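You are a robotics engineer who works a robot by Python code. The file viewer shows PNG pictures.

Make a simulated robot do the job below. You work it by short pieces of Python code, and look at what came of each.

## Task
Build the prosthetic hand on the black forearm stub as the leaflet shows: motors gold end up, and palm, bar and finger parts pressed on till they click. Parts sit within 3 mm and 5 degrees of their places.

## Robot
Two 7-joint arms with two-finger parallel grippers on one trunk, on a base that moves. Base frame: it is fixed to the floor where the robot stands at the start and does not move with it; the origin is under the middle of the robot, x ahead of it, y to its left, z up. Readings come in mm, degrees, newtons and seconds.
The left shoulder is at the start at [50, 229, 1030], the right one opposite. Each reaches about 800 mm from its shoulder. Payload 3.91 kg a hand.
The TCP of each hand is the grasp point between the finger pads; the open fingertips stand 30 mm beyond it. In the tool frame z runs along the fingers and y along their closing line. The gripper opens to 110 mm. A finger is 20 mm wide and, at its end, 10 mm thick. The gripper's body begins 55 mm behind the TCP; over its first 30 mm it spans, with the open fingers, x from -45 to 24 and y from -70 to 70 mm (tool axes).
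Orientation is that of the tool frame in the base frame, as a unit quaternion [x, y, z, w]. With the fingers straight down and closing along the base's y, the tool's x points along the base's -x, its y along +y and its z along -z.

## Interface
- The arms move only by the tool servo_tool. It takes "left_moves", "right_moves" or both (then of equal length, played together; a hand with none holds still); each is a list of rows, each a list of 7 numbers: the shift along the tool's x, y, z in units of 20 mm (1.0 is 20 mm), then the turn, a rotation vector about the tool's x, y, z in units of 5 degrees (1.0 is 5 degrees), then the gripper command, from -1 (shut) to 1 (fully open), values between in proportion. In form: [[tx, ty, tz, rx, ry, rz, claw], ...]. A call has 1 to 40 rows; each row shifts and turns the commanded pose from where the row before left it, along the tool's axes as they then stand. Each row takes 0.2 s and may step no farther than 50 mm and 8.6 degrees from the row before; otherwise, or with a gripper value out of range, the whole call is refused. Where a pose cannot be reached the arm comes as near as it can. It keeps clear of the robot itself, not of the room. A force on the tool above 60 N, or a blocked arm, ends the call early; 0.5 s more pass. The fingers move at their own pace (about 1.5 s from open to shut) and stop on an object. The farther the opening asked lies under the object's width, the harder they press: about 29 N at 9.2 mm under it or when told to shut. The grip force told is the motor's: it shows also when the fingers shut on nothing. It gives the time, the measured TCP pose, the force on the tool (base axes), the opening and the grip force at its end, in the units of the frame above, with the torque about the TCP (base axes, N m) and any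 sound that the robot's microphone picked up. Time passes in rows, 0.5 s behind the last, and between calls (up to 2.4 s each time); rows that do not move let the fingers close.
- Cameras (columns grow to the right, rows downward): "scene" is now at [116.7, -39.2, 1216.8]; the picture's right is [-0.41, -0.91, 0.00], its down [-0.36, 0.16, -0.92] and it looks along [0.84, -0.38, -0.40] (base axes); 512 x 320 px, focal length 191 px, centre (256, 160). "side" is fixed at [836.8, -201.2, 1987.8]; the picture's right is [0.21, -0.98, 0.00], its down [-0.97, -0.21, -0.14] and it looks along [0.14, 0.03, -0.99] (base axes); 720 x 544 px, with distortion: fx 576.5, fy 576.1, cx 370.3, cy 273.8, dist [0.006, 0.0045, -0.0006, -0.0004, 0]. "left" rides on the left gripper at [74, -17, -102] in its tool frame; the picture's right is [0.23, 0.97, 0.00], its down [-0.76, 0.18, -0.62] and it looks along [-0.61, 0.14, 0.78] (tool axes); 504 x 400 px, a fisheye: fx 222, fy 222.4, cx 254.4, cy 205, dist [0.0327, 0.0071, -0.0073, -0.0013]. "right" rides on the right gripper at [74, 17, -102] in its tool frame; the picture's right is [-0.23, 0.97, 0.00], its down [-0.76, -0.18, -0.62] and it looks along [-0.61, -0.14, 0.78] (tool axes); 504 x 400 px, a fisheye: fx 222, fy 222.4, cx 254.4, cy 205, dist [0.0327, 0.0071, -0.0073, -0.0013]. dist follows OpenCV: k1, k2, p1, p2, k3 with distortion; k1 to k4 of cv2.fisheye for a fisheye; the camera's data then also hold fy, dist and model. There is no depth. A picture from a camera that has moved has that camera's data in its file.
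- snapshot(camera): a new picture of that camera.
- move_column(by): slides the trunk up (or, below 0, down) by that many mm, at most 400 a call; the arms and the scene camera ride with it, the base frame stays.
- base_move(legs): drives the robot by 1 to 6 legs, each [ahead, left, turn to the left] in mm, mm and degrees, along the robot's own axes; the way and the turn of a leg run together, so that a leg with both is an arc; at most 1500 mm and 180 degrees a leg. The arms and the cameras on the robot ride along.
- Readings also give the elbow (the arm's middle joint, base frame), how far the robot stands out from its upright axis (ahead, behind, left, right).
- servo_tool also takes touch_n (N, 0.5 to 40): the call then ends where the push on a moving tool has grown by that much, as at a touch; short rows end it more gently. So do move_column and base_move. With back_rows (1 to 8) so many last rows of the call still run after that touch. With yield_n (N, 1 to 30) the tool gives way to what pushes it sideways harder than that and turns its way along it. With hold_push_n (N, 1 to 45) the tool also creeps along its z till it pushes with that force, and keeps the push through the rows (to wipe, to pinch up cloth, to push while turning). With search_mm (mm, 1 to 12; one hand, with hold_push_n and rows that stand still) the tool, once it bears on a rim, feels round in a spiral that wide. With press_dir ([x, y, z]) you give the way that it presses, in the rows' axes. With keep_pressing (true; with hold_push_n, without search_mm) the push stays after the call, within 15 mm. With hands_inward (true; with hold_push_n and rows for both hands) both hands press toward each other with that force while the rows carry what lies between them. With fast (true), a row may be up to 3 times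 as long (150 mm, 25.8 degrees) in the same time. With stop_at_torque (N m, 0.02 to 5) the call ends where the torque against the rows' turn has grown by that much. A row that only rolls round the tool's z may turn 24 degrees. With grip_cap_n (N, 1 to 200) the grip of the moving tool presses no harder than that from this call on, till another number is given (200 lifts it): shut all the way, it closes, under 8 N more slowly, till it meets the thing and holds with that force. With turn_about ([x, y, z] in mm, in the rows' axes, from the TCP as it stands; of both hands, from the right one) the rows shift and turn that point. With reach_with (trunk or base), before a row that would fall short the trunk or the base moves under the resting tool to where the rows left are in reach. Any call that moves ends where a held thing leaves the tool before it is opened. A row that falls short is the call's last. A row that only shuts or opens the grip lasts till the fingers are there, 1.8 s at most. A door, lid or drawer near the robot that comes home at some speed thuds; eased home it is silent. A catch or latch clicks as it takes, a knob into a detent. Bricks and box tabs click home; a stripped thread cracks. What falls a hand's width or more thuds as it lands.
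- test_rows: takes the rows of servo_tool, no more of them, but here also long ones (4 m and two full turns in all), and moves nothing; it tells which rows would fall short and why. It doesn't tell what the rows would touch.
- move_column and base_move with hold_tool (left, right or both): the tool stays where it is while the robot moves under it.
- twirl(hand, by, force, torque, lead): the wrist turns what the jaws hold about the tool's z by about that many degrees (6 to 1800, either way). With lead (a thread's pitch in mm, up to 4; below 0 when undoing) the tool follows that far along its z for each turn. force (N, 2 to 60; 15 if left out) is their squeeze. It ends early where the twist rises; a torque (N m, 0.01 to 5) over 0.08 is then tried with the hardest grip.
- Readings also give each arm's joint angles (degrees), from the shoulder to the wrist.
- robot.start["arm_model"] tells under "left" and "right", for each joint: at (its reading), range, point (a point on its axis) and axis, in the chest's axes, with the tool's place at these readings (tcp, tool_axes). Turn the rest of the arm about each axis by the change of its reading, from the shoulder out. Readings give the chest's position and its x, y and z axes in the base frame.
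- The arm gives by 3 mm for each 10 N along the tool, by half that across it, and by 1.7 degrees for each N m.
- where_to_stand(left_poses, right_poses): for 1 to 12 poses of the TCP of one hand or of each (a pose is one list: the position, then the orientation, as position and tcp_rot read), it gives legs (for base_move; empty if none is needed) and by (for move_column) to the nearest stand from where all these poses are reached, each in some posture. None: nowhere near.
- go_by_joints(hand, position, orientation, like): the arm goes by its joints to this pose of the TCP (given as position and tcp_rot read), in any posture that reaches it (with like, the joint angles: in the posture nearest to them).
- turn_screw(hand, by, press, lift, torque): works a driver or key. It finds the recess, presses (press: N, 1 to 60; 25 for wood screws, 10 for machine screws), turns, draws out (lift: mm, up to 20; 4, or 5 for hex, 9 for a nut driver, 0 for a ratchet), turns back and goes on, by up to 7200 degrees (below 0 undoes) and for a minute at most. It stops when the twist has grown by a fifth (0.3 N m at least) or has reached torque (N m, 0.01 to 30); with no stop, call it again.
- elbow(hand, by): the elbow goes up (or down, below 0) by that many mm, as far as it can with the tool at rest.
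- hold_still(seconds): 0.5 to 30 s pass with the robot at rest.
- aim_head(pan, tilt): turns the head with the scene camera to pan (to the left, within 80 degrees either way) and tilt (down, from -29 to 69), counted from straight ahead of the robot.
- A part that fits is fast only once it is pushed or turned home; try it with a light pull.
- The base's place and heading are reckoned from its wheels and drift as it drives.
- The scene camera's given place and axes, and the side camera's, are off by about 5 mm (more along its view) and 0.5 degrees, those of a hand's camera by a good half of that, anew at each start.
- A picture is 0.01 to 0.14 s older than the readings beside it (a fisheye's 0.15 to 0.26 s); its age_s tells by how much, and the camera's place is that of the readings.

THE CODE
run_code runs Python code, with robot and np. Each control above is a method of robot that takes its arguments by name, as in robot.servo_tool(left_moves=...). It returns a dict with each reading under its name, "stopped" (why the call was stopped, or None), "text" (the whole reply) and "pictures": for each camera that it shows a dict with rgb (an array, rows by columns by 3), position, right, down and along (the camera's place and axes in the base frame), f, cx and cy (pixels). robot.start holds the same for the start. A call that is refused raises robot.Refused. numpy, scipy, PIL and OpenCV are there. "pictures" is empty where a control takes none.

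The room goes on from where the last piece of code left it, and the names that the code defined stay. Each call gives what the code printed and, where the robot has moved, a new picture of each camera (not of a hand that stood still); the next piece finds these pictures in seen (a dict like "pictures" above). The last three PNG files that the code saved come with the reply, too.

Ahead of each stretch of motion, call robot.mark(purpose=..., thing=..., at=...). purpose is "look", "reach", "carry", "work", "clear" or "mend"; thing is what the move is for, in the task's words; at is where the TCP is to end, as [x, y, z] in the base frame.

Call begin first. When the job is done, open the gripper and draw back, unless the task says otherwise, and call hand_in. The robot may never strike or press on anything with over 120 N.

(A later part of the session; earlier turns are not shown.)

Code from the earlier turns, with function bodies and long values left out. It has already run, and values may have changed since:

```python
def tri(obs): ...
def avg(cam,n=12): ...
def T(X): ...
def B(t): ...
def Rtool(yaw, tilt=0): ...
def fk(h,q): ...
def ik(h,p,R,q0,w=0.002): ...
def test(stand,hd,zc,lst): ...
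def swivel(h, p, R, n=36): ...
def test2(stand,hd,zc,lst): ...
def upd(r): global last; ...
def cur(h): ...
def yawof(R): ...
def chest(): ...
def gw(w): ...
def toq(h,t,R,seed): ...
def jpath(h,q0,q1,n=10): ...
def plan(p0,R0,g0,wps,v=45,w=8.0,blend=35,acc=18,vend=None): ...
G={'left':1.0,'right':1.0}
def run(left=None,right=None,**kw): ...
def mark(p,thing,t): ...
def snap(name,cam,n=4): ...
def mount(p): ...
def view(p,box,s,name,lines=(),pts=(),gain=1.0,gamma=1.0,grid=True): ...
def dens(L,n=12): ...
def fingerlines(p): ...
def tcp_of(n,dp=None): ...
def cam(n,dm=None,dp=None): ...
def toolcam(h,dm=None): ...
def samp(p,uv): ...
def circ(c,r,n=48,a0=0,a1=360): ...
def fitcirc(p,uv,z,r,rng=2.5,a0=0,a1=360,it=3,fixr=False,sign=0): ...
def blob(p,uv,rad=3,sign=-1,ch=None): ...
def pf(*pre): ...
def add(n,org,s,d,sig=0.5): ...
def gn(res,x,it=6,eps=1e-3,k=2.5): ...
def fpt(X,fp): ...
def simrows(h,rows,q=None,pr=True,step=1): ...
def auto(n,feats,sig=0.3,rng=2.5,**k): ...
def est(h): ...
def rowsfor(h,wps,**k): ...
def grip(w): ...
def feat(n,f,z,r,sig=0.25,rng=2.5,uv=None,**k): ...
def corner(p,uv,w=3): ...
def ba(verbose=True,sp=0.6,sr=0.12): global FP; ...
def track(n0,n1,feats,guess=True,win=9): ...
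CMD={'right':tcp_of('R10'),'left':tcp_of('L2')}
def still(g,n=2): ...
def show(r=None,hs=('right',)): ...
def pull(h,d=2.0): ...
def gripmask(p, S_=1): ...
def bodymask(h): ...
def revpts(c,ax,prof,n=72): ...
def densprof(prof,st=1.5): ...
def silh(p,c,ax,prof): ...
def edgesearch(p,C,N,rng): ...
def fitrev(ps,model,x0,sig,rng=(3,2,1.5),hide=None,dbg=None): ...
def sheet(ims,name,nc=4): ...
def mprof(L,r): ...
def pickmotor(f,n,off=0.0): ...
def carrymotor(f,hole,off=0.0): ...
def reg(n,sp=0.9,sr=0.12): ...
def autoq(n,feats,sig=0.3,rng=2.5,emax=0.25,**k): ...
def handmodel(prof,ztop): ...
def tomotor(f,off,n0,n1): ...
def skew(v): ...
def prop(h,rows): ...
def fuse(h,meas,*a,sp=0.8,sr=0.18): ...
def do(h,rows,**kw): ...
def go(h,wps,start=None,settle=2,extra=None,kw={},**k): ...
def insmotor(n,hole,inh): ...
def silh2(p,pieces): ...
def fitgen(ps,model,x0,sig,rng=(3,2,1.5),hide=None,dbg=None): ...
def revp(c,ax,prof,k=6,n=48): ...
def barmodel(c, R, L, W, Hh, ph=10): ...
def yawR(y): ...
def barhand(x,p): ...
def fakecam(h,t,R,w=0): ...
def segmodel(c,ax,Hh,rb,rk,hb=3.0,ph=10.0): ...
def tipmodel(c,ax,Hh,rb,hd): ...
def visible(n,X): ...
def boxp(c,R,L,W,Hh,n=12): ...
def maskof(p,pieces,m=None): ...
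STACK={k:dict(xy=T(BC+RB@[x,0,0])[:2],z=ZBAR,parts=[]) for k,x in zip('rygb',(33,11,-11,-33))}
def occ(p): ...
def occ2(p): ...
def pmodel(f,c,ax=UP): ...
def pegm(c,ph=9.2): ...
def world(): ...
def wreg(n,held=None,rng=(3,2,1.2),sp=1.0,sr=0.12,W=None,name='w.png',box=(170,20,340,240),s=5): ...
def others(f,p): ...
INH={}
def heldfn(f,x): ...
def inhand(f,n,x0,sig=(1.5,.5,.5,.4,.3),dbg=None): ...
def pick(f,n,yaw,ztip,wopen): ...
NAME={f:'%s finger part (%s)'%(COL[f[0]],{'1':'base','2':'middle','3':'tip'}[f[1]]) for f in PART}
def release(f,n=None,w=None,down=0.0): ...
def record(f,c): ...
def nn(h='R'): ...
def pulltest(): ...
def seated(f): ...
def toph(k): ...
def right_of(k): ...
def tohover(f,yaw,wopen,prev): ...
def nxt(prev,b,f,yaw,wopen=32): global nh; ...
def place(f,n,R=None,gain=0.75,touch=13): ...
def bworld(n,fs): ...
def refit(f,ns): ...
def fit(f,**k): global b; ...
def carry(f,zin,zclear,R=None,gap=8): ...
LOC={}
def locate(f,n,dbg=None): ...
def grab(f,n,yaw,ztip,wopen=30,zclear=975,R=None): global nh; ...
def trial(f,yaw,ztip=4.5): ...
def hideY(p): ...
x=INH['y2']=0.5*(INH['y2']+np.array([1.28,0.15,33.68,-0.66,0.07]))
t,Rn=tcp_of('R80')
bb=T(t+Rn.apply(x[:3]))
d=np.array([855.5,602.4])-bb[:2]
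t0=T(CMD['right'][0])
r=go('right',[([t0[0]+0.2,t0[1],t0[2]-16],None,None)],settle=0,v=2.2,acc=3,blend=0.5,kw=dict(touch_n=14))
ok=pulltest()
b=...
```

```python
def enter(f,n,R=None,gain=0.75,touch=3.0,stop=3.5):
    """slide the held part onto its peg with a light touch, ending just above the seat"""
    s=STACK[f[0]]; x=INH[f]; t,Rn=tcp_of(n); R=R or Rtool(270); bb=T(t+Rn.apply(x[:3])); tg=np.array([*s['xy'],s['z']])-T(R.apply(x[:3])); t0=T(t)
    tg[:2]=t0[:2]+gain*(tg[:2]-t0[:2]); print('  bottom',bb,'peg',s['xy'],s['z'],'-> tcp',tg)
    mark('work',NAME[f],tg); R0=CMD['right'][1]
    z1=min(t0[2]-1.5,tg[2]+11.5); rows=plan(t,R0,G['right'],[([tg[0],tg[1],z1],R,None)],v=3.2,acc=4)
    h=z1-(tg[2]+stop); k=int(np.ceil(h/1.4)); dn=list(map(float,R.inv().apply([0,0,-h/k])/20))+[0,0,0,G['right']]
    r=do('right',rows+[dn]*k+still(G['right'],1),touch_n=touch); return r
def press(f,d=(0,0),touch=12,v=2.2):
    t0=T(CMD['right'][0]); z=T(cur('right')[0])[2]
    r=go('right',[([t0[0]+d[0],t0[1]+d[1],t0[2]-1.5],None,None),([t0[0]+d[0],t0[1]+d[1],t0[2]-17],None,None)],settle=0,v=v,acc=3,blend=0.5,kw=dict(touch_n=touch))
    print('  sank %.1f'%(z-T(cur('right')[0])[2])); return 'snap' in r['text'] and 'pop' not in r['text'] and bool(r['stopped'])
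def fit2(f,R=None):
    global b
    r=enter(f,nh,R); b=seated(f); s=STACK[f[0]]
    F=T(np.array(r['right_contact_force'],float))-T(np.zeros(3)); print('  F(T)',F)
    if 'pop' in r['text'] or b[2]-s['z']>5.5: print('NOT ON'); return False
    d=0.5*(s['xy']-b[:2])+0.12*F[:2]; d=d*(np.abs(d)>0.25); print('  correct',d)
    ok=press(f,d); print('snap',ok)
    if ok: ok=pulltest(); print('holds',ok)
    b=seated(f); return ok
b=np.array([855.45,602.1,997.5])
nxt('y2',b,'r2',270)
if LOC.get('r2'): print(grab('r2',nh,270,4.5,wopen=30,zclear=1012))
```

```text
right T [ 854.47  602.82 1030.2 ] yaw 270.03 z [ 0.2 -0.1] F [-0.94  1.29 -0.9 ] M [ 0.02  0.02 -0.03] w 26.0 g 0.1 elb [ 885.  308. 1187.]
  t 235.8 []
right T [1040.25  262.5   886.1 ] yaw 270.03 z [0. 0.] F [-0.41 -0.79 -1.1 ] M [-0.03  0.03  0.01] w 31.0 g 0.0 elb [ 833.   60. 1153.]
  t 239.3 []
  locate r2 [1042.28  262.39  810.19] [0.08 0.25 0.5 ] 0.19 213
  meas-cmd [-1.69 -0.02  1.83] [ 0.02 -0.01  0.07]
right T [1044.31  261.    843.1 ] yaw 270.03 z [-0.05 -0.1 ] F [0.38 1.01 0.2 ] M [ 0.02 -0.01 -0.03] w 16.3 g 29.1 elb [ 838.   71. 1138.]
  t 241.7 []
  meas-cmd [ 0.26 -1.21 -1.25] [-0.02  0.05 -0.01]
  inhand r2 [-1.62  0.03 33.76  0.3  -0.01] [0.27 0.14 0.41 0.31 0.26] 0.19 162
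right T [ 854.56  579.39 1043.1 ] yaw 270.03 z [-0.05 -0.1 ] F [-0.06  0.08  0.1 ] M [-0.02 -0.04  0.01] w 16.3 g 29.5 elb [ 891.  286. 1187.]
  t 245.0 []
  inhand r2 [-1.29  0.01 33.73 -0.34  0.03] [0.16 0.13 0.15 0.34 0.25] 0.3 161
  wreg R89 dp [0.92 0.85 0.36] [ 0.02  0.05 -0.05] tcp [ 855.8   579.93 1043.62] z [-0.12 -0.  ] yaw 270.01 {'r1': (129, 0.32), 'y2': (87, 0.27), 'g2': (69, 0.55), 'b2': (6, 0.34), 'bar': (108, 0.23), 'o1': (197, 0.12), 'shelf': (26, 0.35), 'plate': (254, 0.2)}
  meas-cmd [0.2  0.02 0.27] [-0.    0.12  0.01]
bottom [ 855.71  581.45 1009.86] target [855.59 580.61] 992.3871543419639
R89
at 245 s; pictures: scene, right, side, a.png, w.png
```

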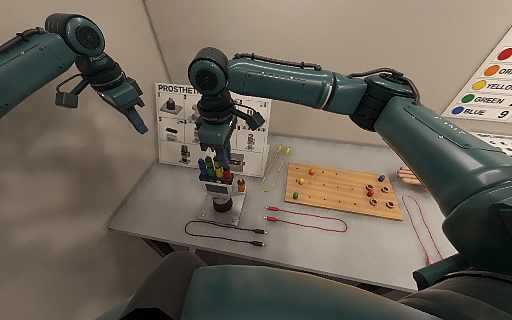

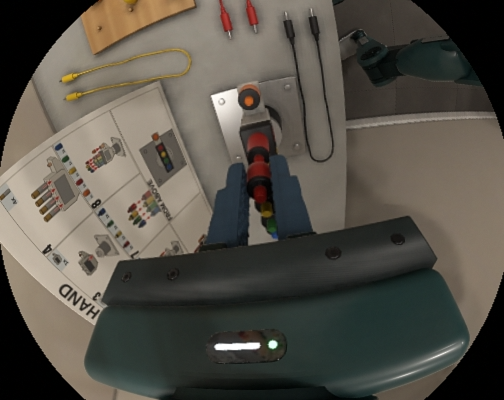

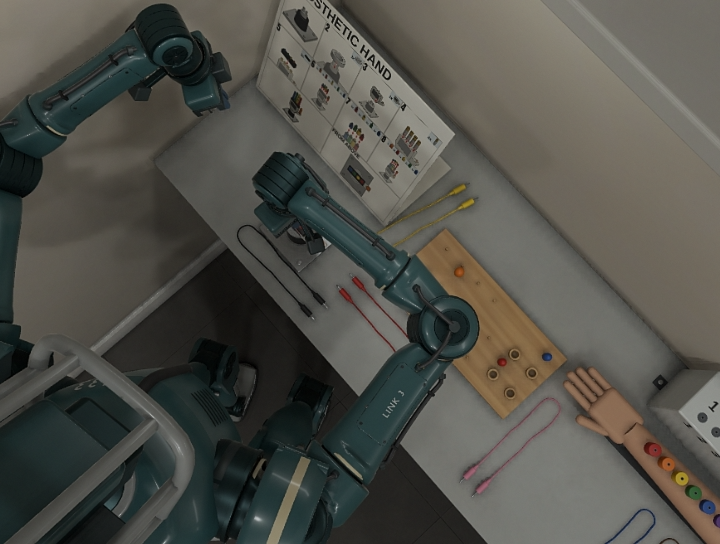

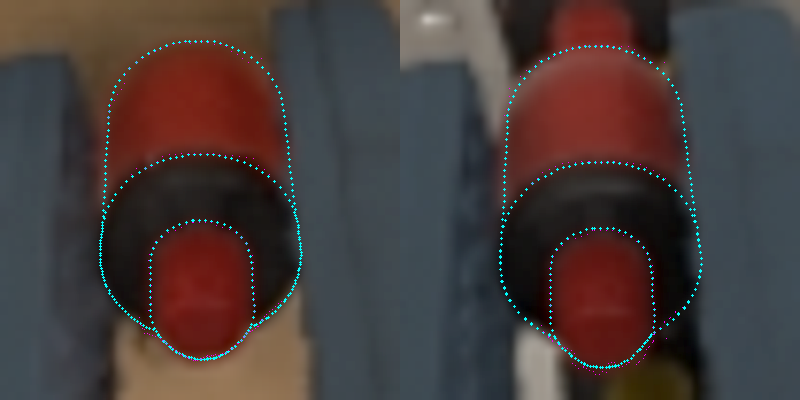

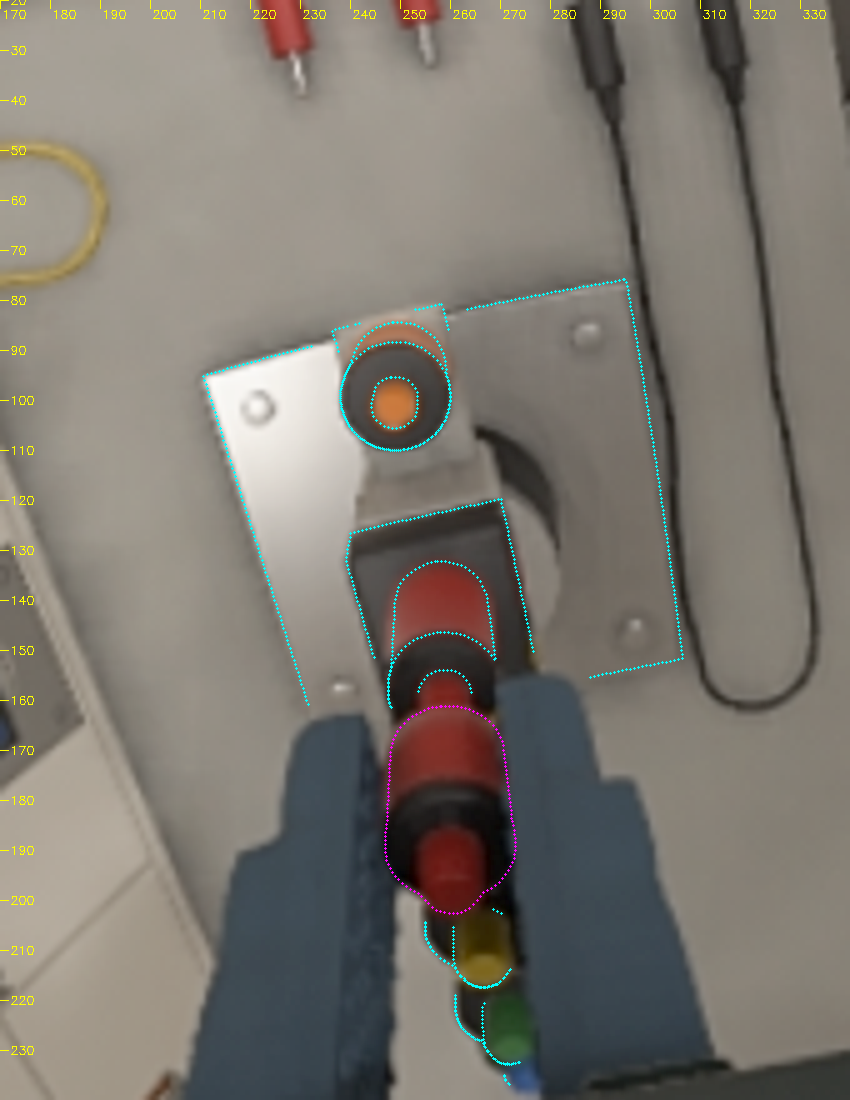

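```python
ok=fit2('r2'); print(ok,b)
```

```text
bottom [ 855.71  581.45 1009.86] peg [855.59 580.61] 992.3871543419639 -> tcp [ 855.66  579.3  1026.14]
right T [ 856.56  580.22 1030.6 ] yaw 270.03 z [-0.05 -0.1 ] F [-0.12  0.16  0.9 ] M [ 0.01 -0.03  0.04] w 16.3 g 28.5 elb [ 884.  282. 1180.]
  t 247.2 []
  inhand r2 [-1.21  0.03 33.63 -0.1   0.08] [0.24 0.13 0.39 0.34 0.25] 0.19 160
  wreg R90 dp [ 0.79 -0.31  0.35] [ 0.01  0.07 -0.04] tcp [ 856.42  579.86 1030.1 ] z [-0.15 -0.02] yaw 270.00 {'r1': (83, 0.3), 'y2': (143, 0.21), 'g2': (16, 0.39), 'bar': (107, 0.2), 'o1': (212, 0.1), 'shelf': (31, 0.5), 'plate': (251, 0.18)}
bottom [856.29 581.06 996.47] peg [855.59 580.61] 992.3871543419639
  F(T) [-0.12  0.16  0.9 ]
  correct [-0.36 -0.  ]
right T [ 856.2   579.35 1024.2 ] yaw 270.03 z [-0.2  0.1] F [-2.27 -0.79  1.7 ] M [0.01 0.08 0.03] w 16.3 g 28.8 elb [ 884.  282. 1180.]
  t 249.2 ['heard: snap', "stopped in row 7 (right hand): the force on the tool changed by as much as was asked; the commanded pose now lies on the row's line, as far along as the tool got"]
  sank 6.4
snap True
right T [ 856.28  579.41 1024.2 ] yaw 269.92 z [-0.26  0.  ] F [-3.04 -1.1  -0.1 ] M [-0.01  0.07 -0.02] w 16.3 g 28.8 elb [ 886.  281. 1178.]
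  t 251.1 ["stopped in row 7 (right hand): the force on the tool changed by as much as was asked; the commanded pose now lies on the row's line, as far along as the tool got"]
  pull: moved 0.0
holds True
  inhand r2 [-1.08  0.01 33.31 -0.45  0.04] [0.24 0.13 0.39 0.35 0.25] 0.21 161
  wreg R91 dp [-0.13  0.44  0.23] [-0.    0.02  0.  ] tcp [ 856.12  579.76 1024.51] z [-0.23  0.05] yaw 270.01 {'r1': (63, 0.21), 'y2': (130, 0.21), 'bar': (103, 0.2), 'o1': (217, 0.1), 'shelf': (36, 0.3), 'plate': (248, 0.2)}
bottom [855.98 580.87 991.2 ] peg [855.59 580.61] 992.3871543419639
True [855.98 580.87 991.2 ]
at 251 s; pictures: scene, right, side, w.png
```

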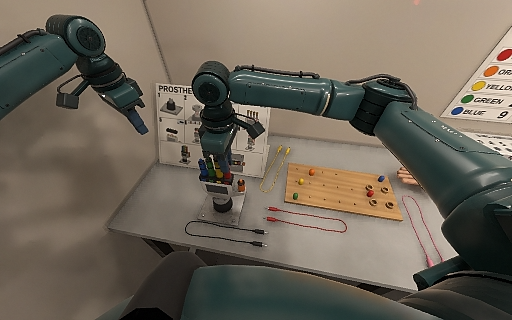

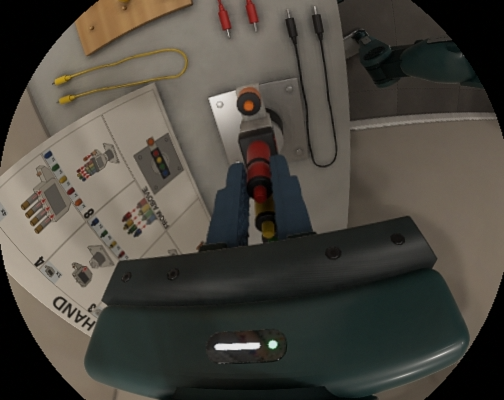

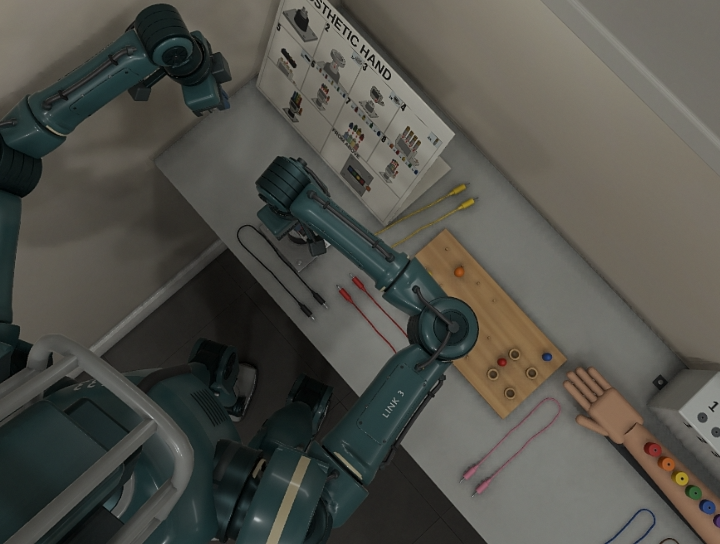

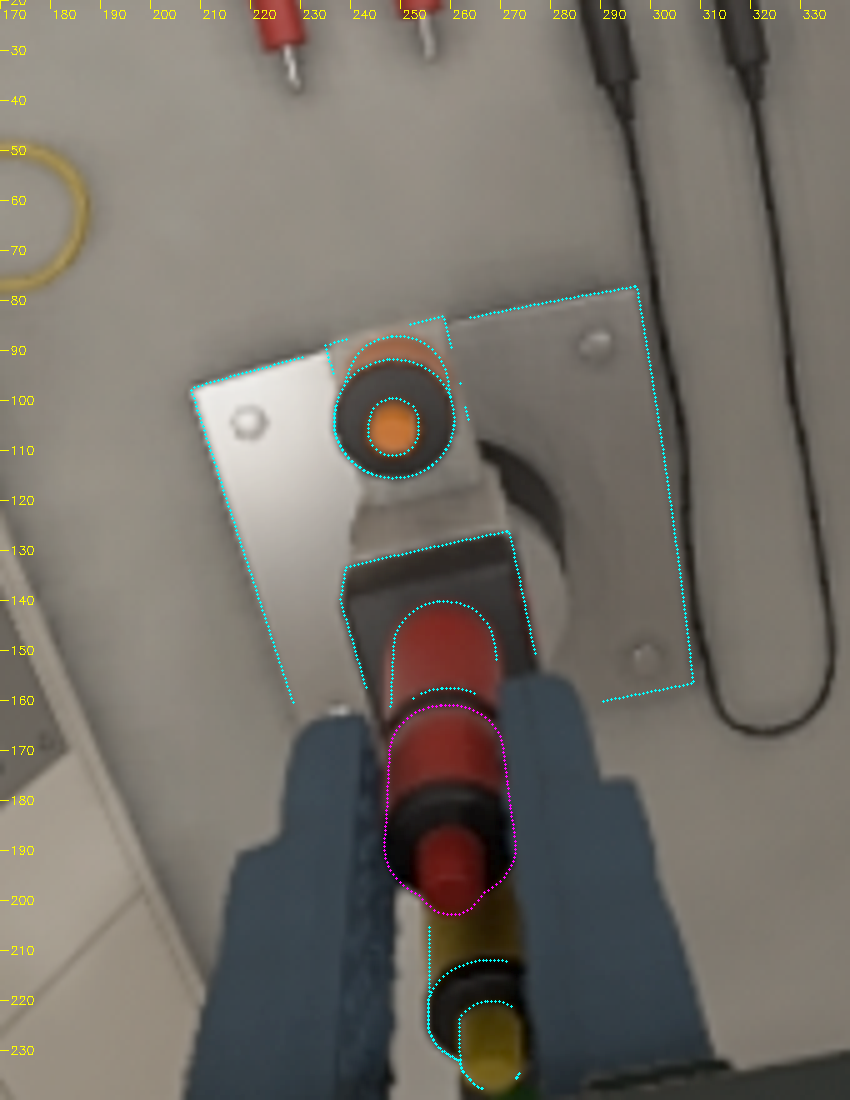

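```python
nxt('r2',b,'o3',210,wopen=34); print(LOC.get('o3')); print({k:(v['xy'].round(2),round(float(v['z']),1)) for k,v in STACK.items()})
```

```text
right T [ 856.6   579.14 1026.1 ] yaw 270.03 z [0.05 0.1 ] F [0.44 0.07 1.2 ] M [ 0.01  0.01 -0.01] w 27.2 g 0.1 elb [ 889.  278. 1182.]
  t 251.7 []
right T [1036.91  326.09  877.9 ] yaw 209.95 z [-0.06  0.1 ] F [-0.25 -0.68  0.7 ] M [-0.03 -0.01 -0.01] w 33.6 g 0.0 elb [ 852.  101. 1140.]
  t 255.1 []
  locate o3 [1036.23  326.47  809.9 ] [0.26 0.13 0.52] 0.2 103
  meas-cmd [1.09 0.05 0.26] [ 0.16 -0.   -0.08]
True
{'r': (array([855.78, 580.74]), 1015.6), 'y': (array([855.51, 602.19]), 1024.3), 'g': (array([855.3 , 624.39]), 1017.7), 'b': (array([855.15, 646.13]), 1004.2), 'o': (array([855.8, 544.5]), 941.7)}
at 255 s; pictures: scene, right, side, a.png
```

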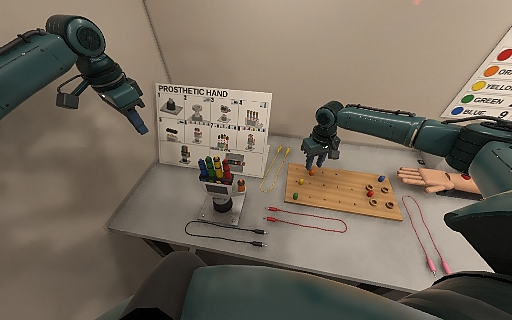

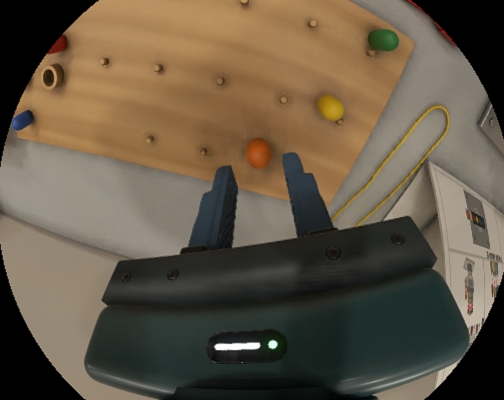

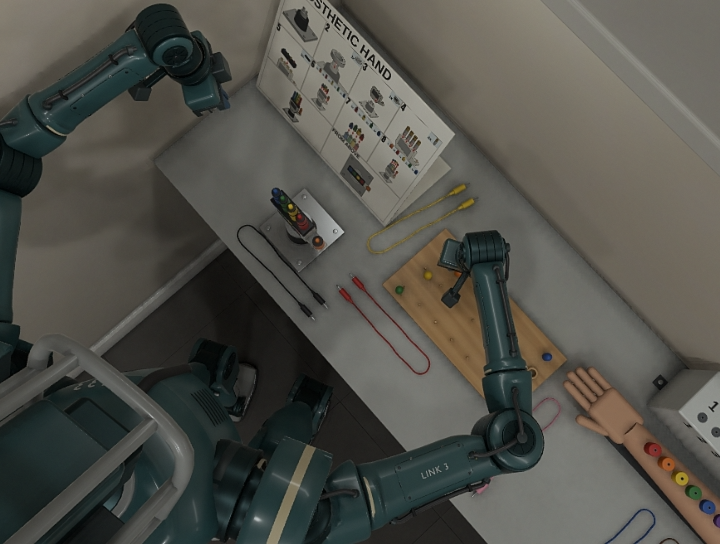

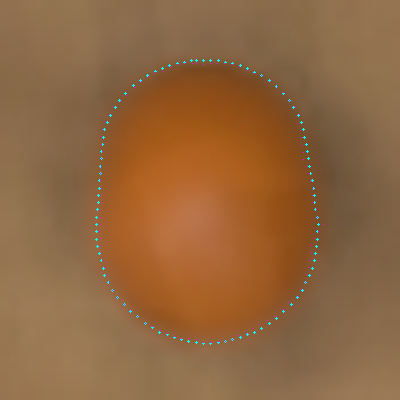

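```python
print(grab('o3',nh,210,8,wopen=32,zclear=965))
```

```text
right T [1036.01  326.31  848.4 ] yaw 209.95 z [-0.06  0.1 ] F [-0.43  0.43  0.  ] M [ 0.02 -0.01  0.  ] w 18.6 g 29.0 elb [ 851.  105. 1128.]
  t 257.5 []
  meas-cmd [-0.14 -0.93  0.04] [ 0.1   0.02 -0.08]
  inhand o3 [-0.23 -0.29 38.3   0.21  0.03] [0.28 0.15 0.44 0.38 0.29] 0.29 67
right T [857.   542.71 996.4 ] yaw 270.03 z [0. 0.] F [ 0.24 -0.32 -0.5 ] M [-0.03 -0.02 -0.01] w 18.6 g 29.1 elb [ 887.  246. 1164.]
  t 260.8 []
  inhand o3 [-0.25  0.05 38.28  0.02  0.07] [0.16 0.15 0.15 0.47 0.29] 0.44 66
  wreg R96 dp [-0.15  0.47  0.57] [ 0.   -0.01 -0.  ] tcp [856.48 543.2  997.57] z [0.09 0.01] yaw 270.02 {'r2': (27, 0.21), 'r1': (51, 0.3), 'bar': (24, 0.18), 'o1': (117, 0.12), 'shelf': (33, 0.29), 'plate': (256, 0.11)}
  meas-cmd [ 0.68 -0.6   0.34] [ 0.01 -0.09  0.02]
bottom [856.73 543.44 959.28] target [855.8 544.5] 941.7283685360705
R96
at 261 s; pictures: scene, right, side, a.png, w.png
```

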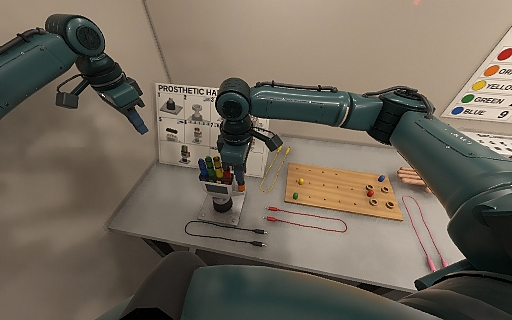

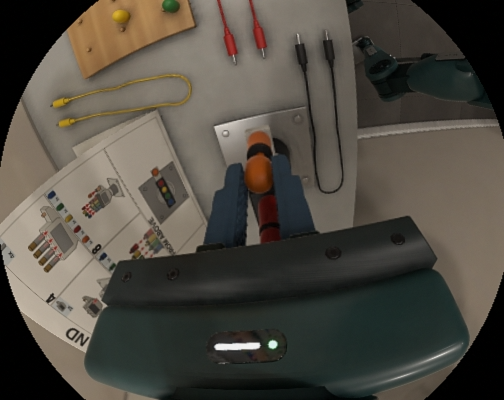

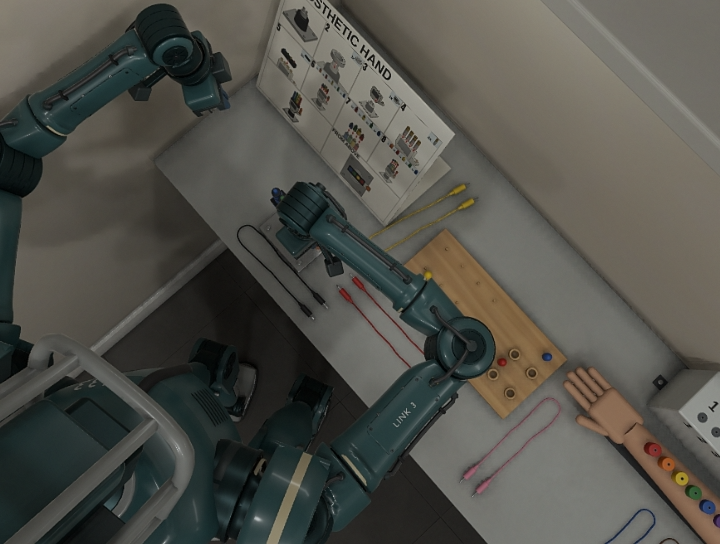

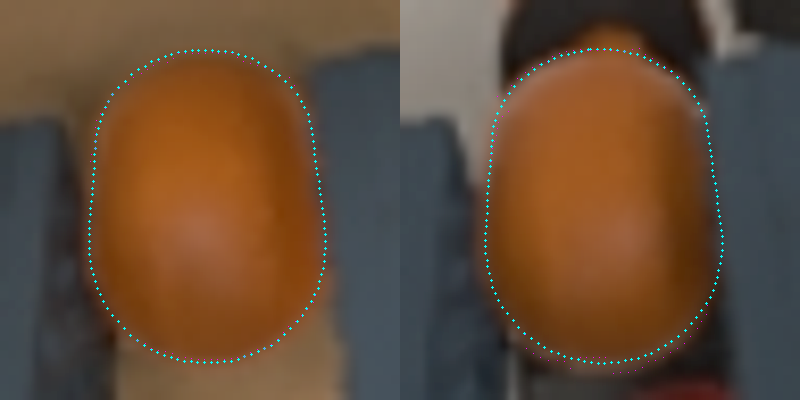

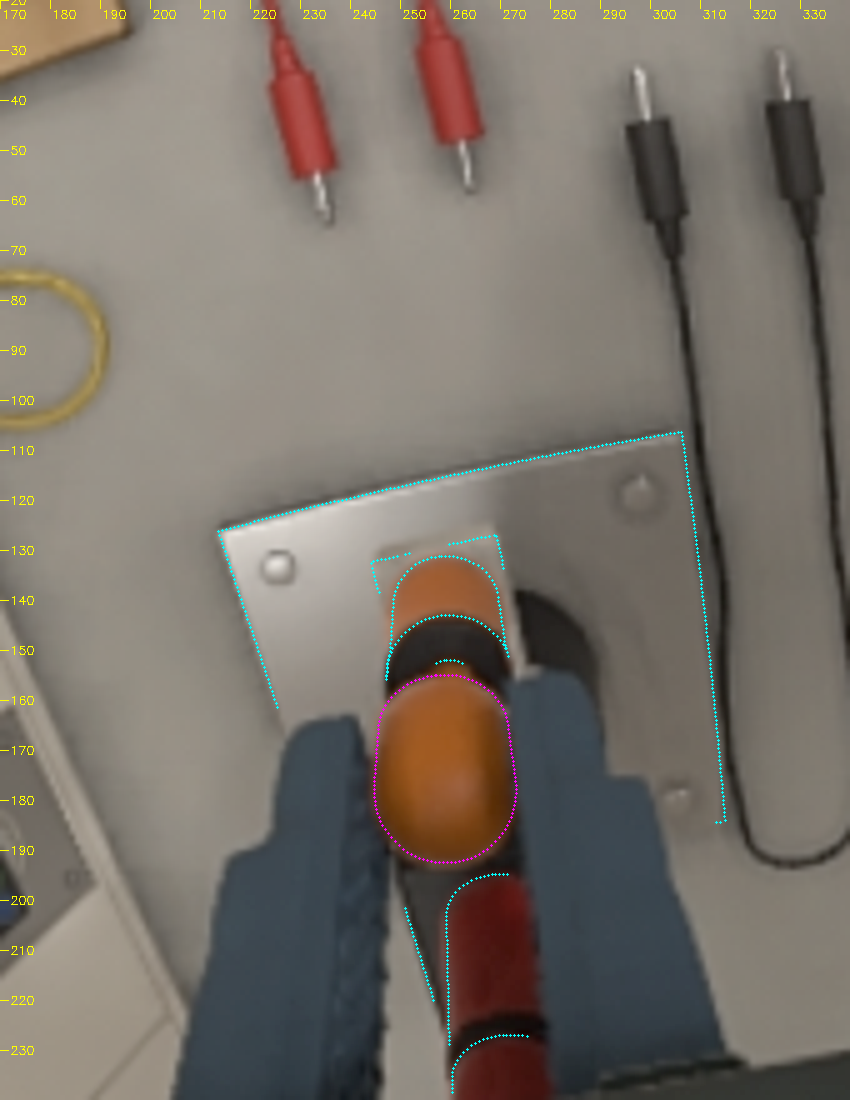

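```python
n=nn('L'); snap(n,'left'); t,R=tcp_of(nh)
body=[t+R.apply(v) for v in ([-45,-70,-55],[-45,70,-55],[24,70,-55],[24,-70,-55],[-45,-70,-55])]
view(cam(n),(0,80,220,300),4.5,'a.png',lines=[np.linspace(body[i],body[i+1],12) for i in range(4)],pts=[B([*STACK[k]['xy'],toph(k)]) for k in 'rygb'],gamma=0.7)
view(avg('scene'),(190,110,290,210),9,'b.png',gamma=0.7);
```

```text
at 261 s; pictures: a.png, b.png
```

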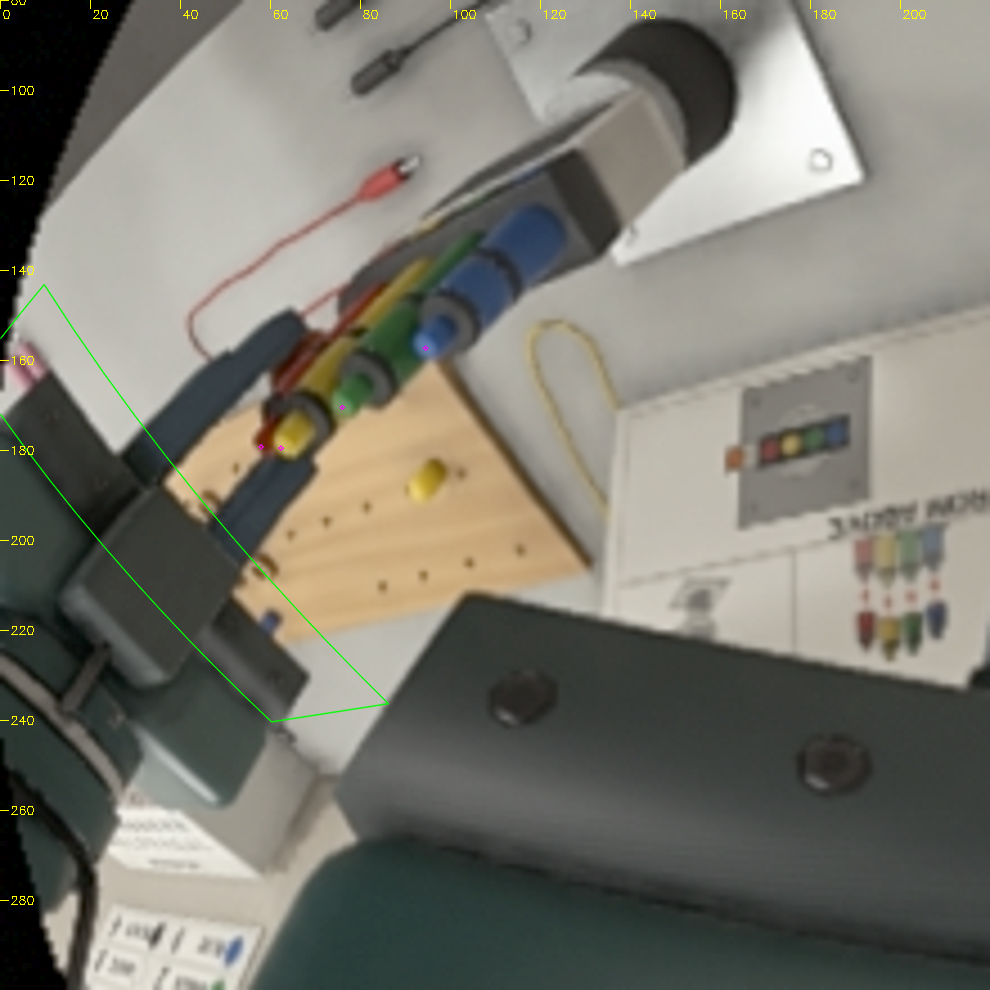

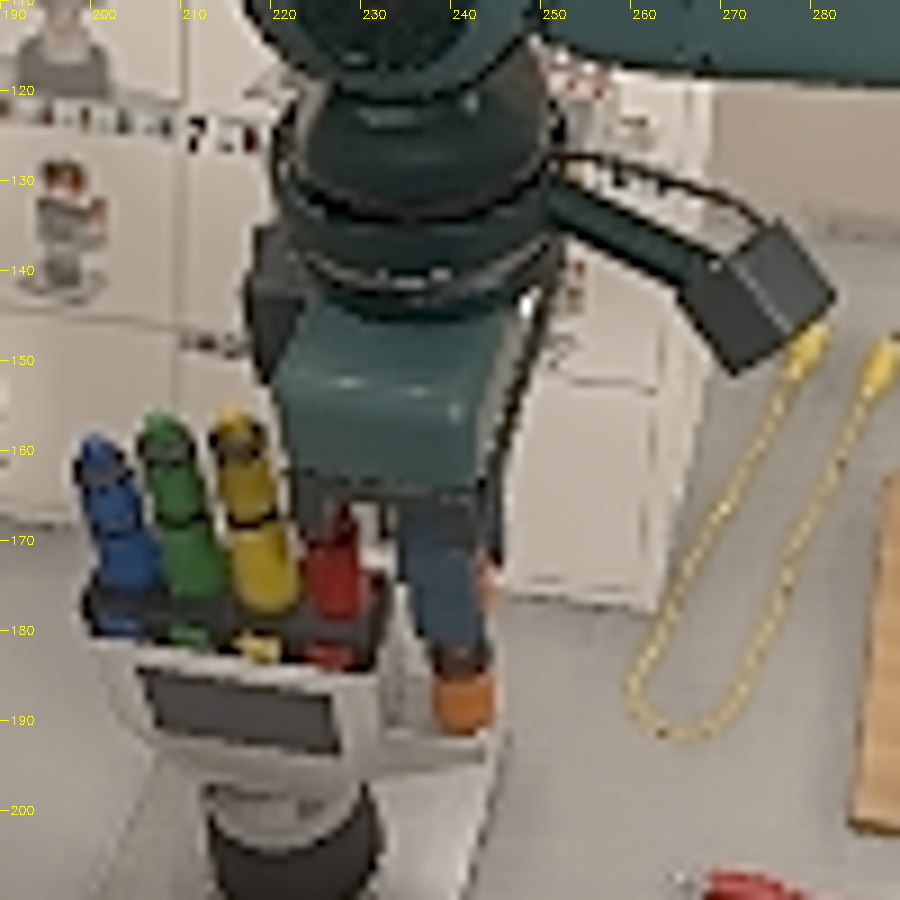

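```python
ok=fit2('o3'); print(ok,b)
```

```text
bottom [856.73 543.44 959.28] peg [855.8 544.5] 941.7283685360705 -> tcp [855.83 544.   980.02]
right T [855.05 544.38 988.2 ] yaw 270.03 z [0. 0.] F [ 0.4  -1.07 -0.2 ] M [ 0.01 -0.   -0.01] w 18.6 g 28.9 elb [ 889.  245. 1157.]
  t 263.0 ["stopped in row 9 (right hand): the force on the tool changed by as much as was asked; the commanded pose now lies on the row's line, as far along as the tool got"]
  inhand o3 [-0.27  0.03 37.86 -0.27  0.05] [0.27 0.17 0.43 0.48 0.3 ] 0.63 65
  wreg R98 dp [ 0.84 -0.23 -0.58] [ 0.01 -0.02 -0.01] tcp [855.69 544.55 986.95] z [ 0.07 -0.  ] yaw 270.03 {'r1': (55, 0.2), 'bar': (20, 0.1), 'o1': (101, 0.12), 'shelf': (40, 0.49), 'plate': (266, 0.19)}
bottom [855.7  544.82 949.09] peg [855.8 544.5] 941.7283685360705
  F(T) [ 0.4  -1.07 -0.2 ]
NOT ON
False [855.7  544.82 949.09]
at 263 s; pictures: scene, right, side, w.png
```

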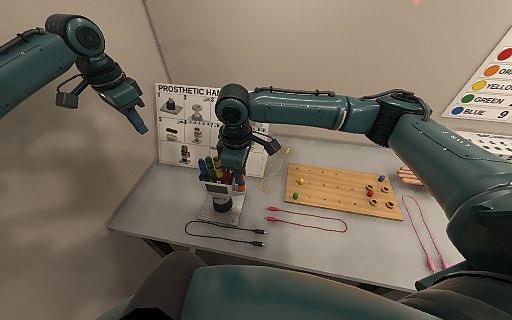

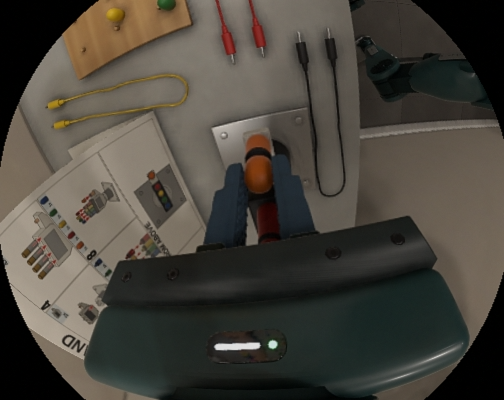

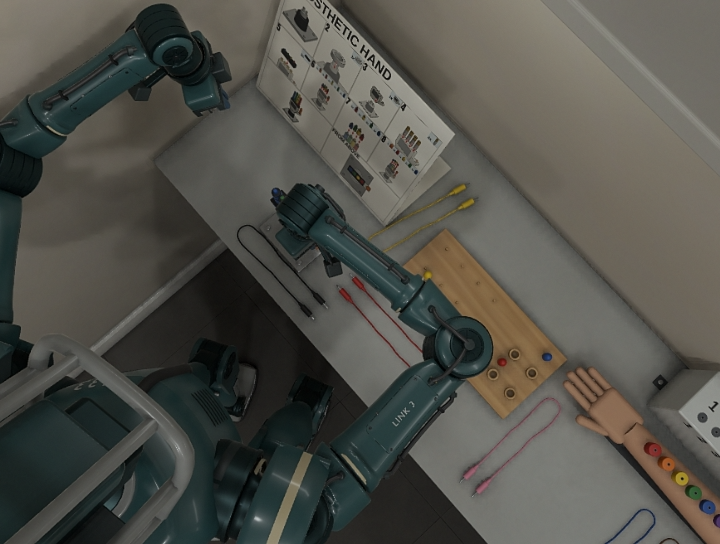

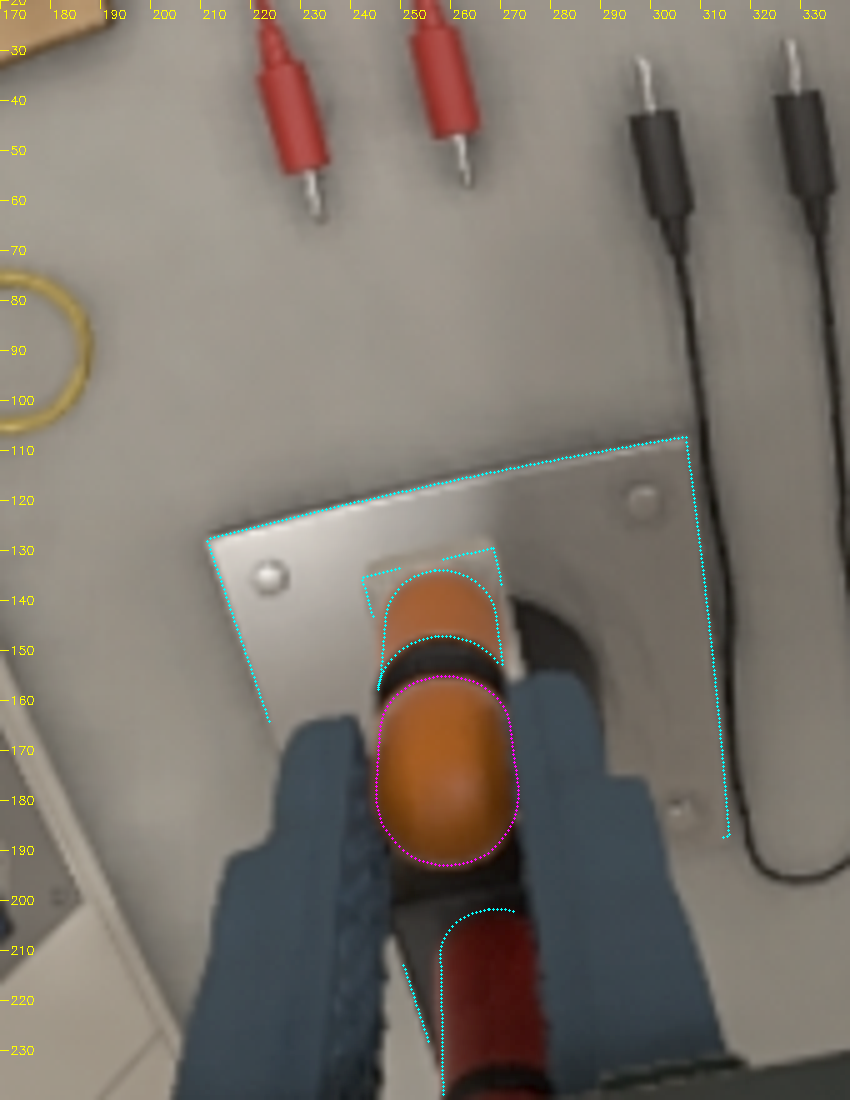

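```python
def slide(f,d,dz,touch=3.0):
    t0=T(CMD['right'][0])
    r=go('right',[([t0[0]+d[0],t0[1]+d[1],t0[2]-0.2],None,None),([t0[0]+d[0],t0[1]+d[1],t0[2]-dz],None,None)],settle=1,v=1.2,acc=1.5,blend=0.3,kw=dict(touch_n=touch))
    return r
def finish(f,r):
    global b
    b=seated(f); s=STACK[f[0]]; F=T(np.array(r['right_contact_force'],float))
    if 'pop' in r['text'] or b[2]-s['z']>5.5: print('NOT ON'); return False
    d=0.4*(s['xy']-b[:2])+0.15*F[:2]; d=d*(np.abs(d)>0.25); print('  correct',d)
    ok=press(f,d); print('snap',ok)
    if ok: ok=pulltest(); print('holds',ok)
    b=seated(f); return ok
r=slide('o3',(0.2,-0.8),4.2); ok=finish('o3',r); print(ok,b)
```

```text
right T [854.06 544.04 985.1 ] yaw 270.03 z [0. 0.] F [-0.7   0.11 -0.6 ] M [0.05 0.01 0.  ] w 18.6 g 29.0 elb [ 888.  245. 1155.]
  t 264.4 ["stopped in row 4 (right hand): the force on the tool changed by as much as was asked; the commanded pose now lies on the row's line, as far along as the tool got"]
  inhand o3 [-0.22  0.1  37.97 -0.21  0.07] [0.26 0.16 0.44 0.48 0.3 ] 0.54 65
  wreg R99 dp [1.37 0.42 0.02] [ 0.01 -0.02 -0.01] tcp [855.74 544.65 985.22] z [0.07 0.03] yaw 269.96 {'r1': (55, 0.29), 'bar': (22, 0.17), 'o1': (98, 0.21), 'shelf': (38, 0.43), 'plate': (267, 0.12)}
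bottom [855.69 544.89 947.25] peg [855.8 544.5] 941.7283685360705
NOT ON
False [855.69 544.89 947.25]
at 264 s; pictures: scene, side, w.png
```

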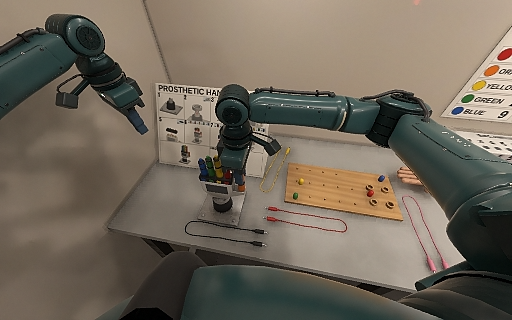

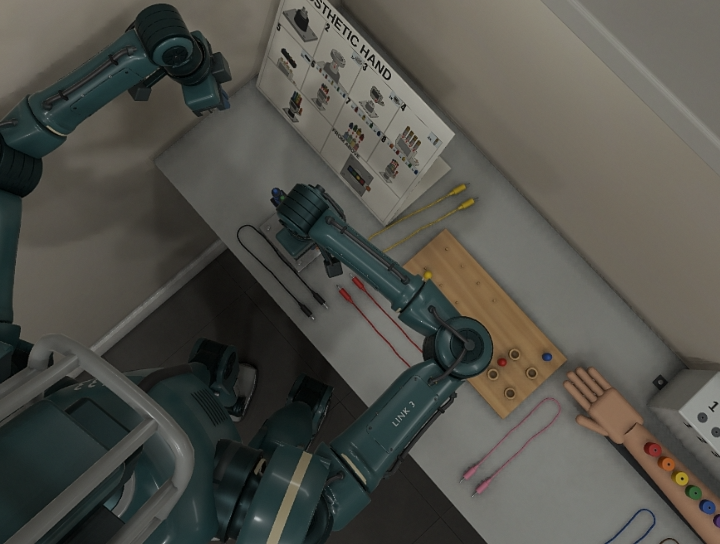

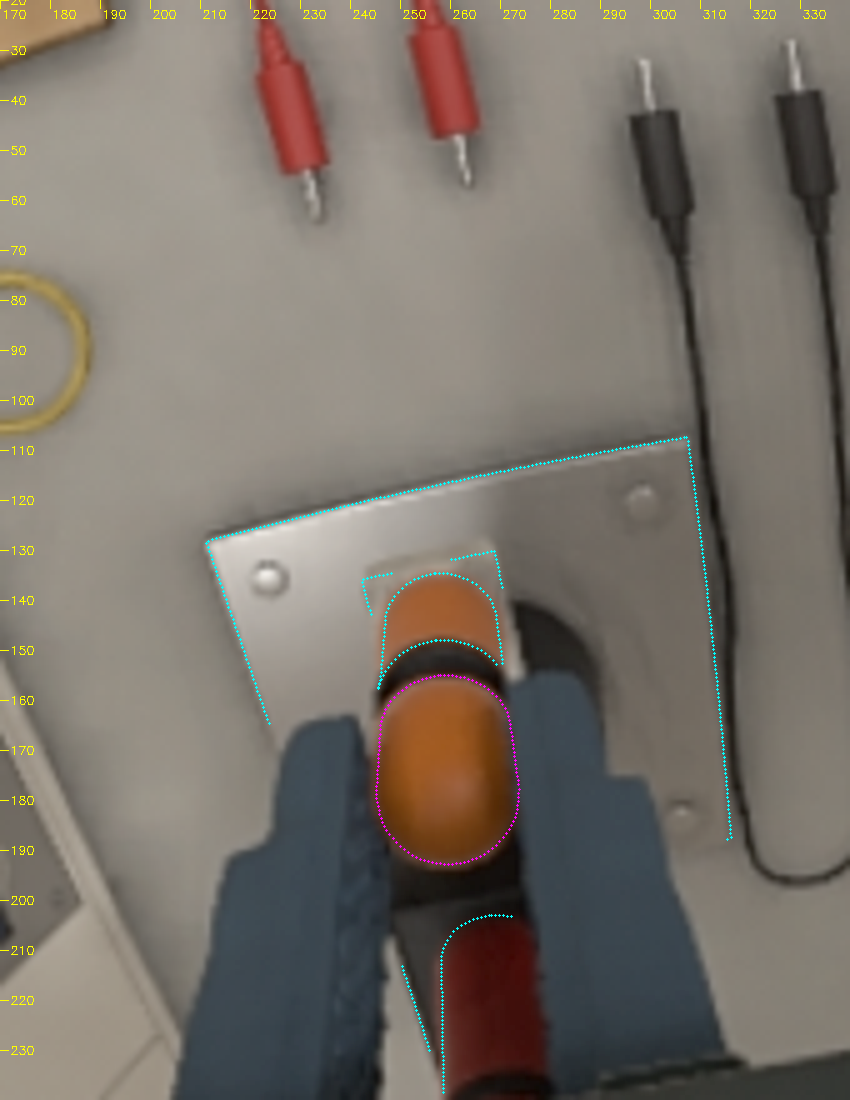

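```python
ok=press('o3',(0,-0.2)); print('snap',ok)
if ok: ok=pulltest(); print('holds',ok)
b=seated('o3')
```

```text
right T [854.99 543.1  978.6 ] yaw 269.87 z [0.05 0.1 ] F [-0.6   0.31  0.1 ] M [ 0.02  0.   -0.03] w 18.6 g 28.7 elb [ 888.  246. 1148.]
  t 266.4 ['heard: snap', "stopped in row 8 (right hand): the force on the tool changed by as much as was asked; the commanded pose now lies on the row's line, as far along as the tool got"]
  sank 6.5
snap True
right T [854.99 543.1  978.7 ] yaw 270.03 z [0.15 0.05] F [-0.87 -0.51 -0.8 ] M [ 0.    0.05 -0.04] w 18.6 g 28.8 elb [ 888.  246. 1148.]
  t 267.6 ["stopped in row 3 (right hand): the force on the tool changed by as much as was asked; the commanded pose now lies on the row's line, as far along as the tool got"]
  pull: moved 0.1
holds True
  inhand o3 [-0.05 -0.11 38.03 -0.16  0.08] [0.24 0.15 0.43 0.48 0.29] 0.39 67
  wreg R100 dp [-0.08  0.86 -0.3 ] [ 0.03  0.02 -0.  ] tcp [855.91 544.7  977.91] z [0.08 0.05] yaw 269.97 {'r1': (50, 0.34), 'bar': (25, 0.15), 'o1': (61, 0.2), 'shelf': (45, 0.29), 'plate': (272, 0.19)}
bottom [856.07 544.78 939.88] peg [855.8 544.5] 941.7283685360705
at 268 s; pictures: scene, right, side, w.png
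```

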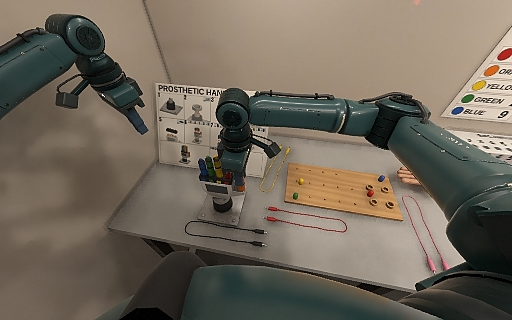

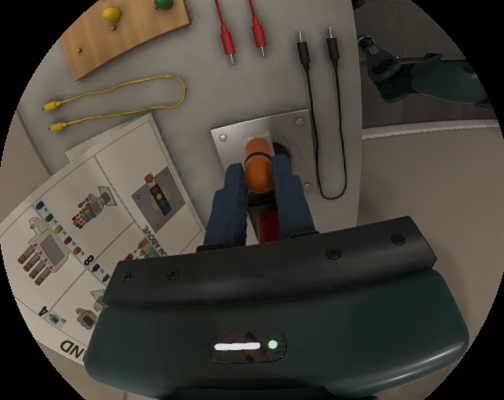

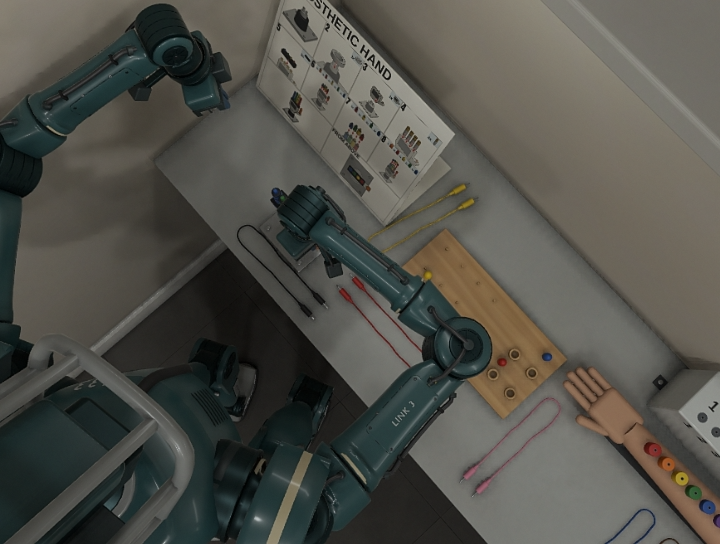

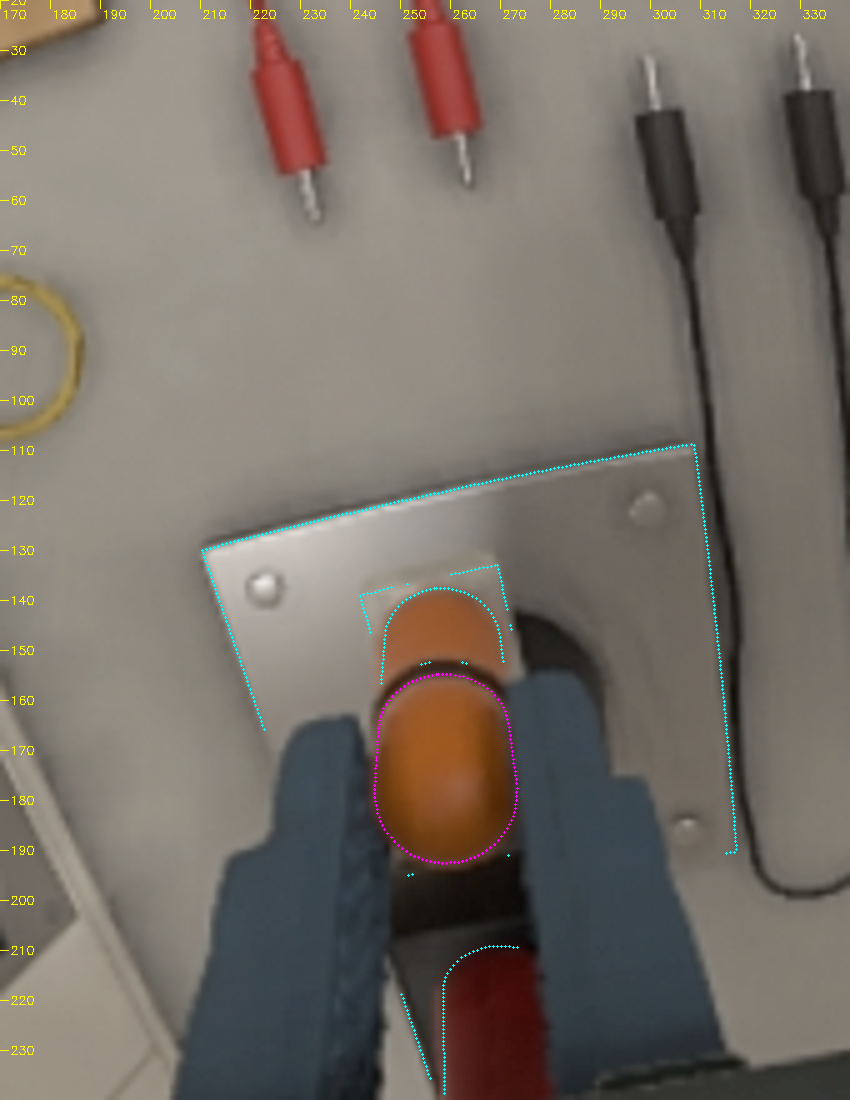

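```python
nxt('o3',b,'b3',270); print(LOC.get('b3'),toph('o'))
```

```text
right T [856.38 544.24 978.6 ] yaw 269.92 z [0. 0.] F [ 0.56 -0.09  0.4 ] M [-0.03  0.02  0.01] w 29.7 g 0.1 elb [ 888.  246. 1148.]
  t 268.2 []
right T [1049.76   82.96  874.7 ] yaw 269.92 z [ 0.2 -0.1] F [-0.4   0.21  0.9 ] M [-0.02 -0.03  0.03] w 31.5 g 0.0 elb [ 783.   -0. 1184.]
  t 271.9 []
  locate b3 [1050.11   82.33  810.66] [0.11 0.28 0.53] 0.2 92
  meas-cmd [-0.13  1.39 -3.27] [-0.08 -0.22 -0.01]
True 966.6002702946685
at 272 s; pictures: scene, right, side, a.png
```

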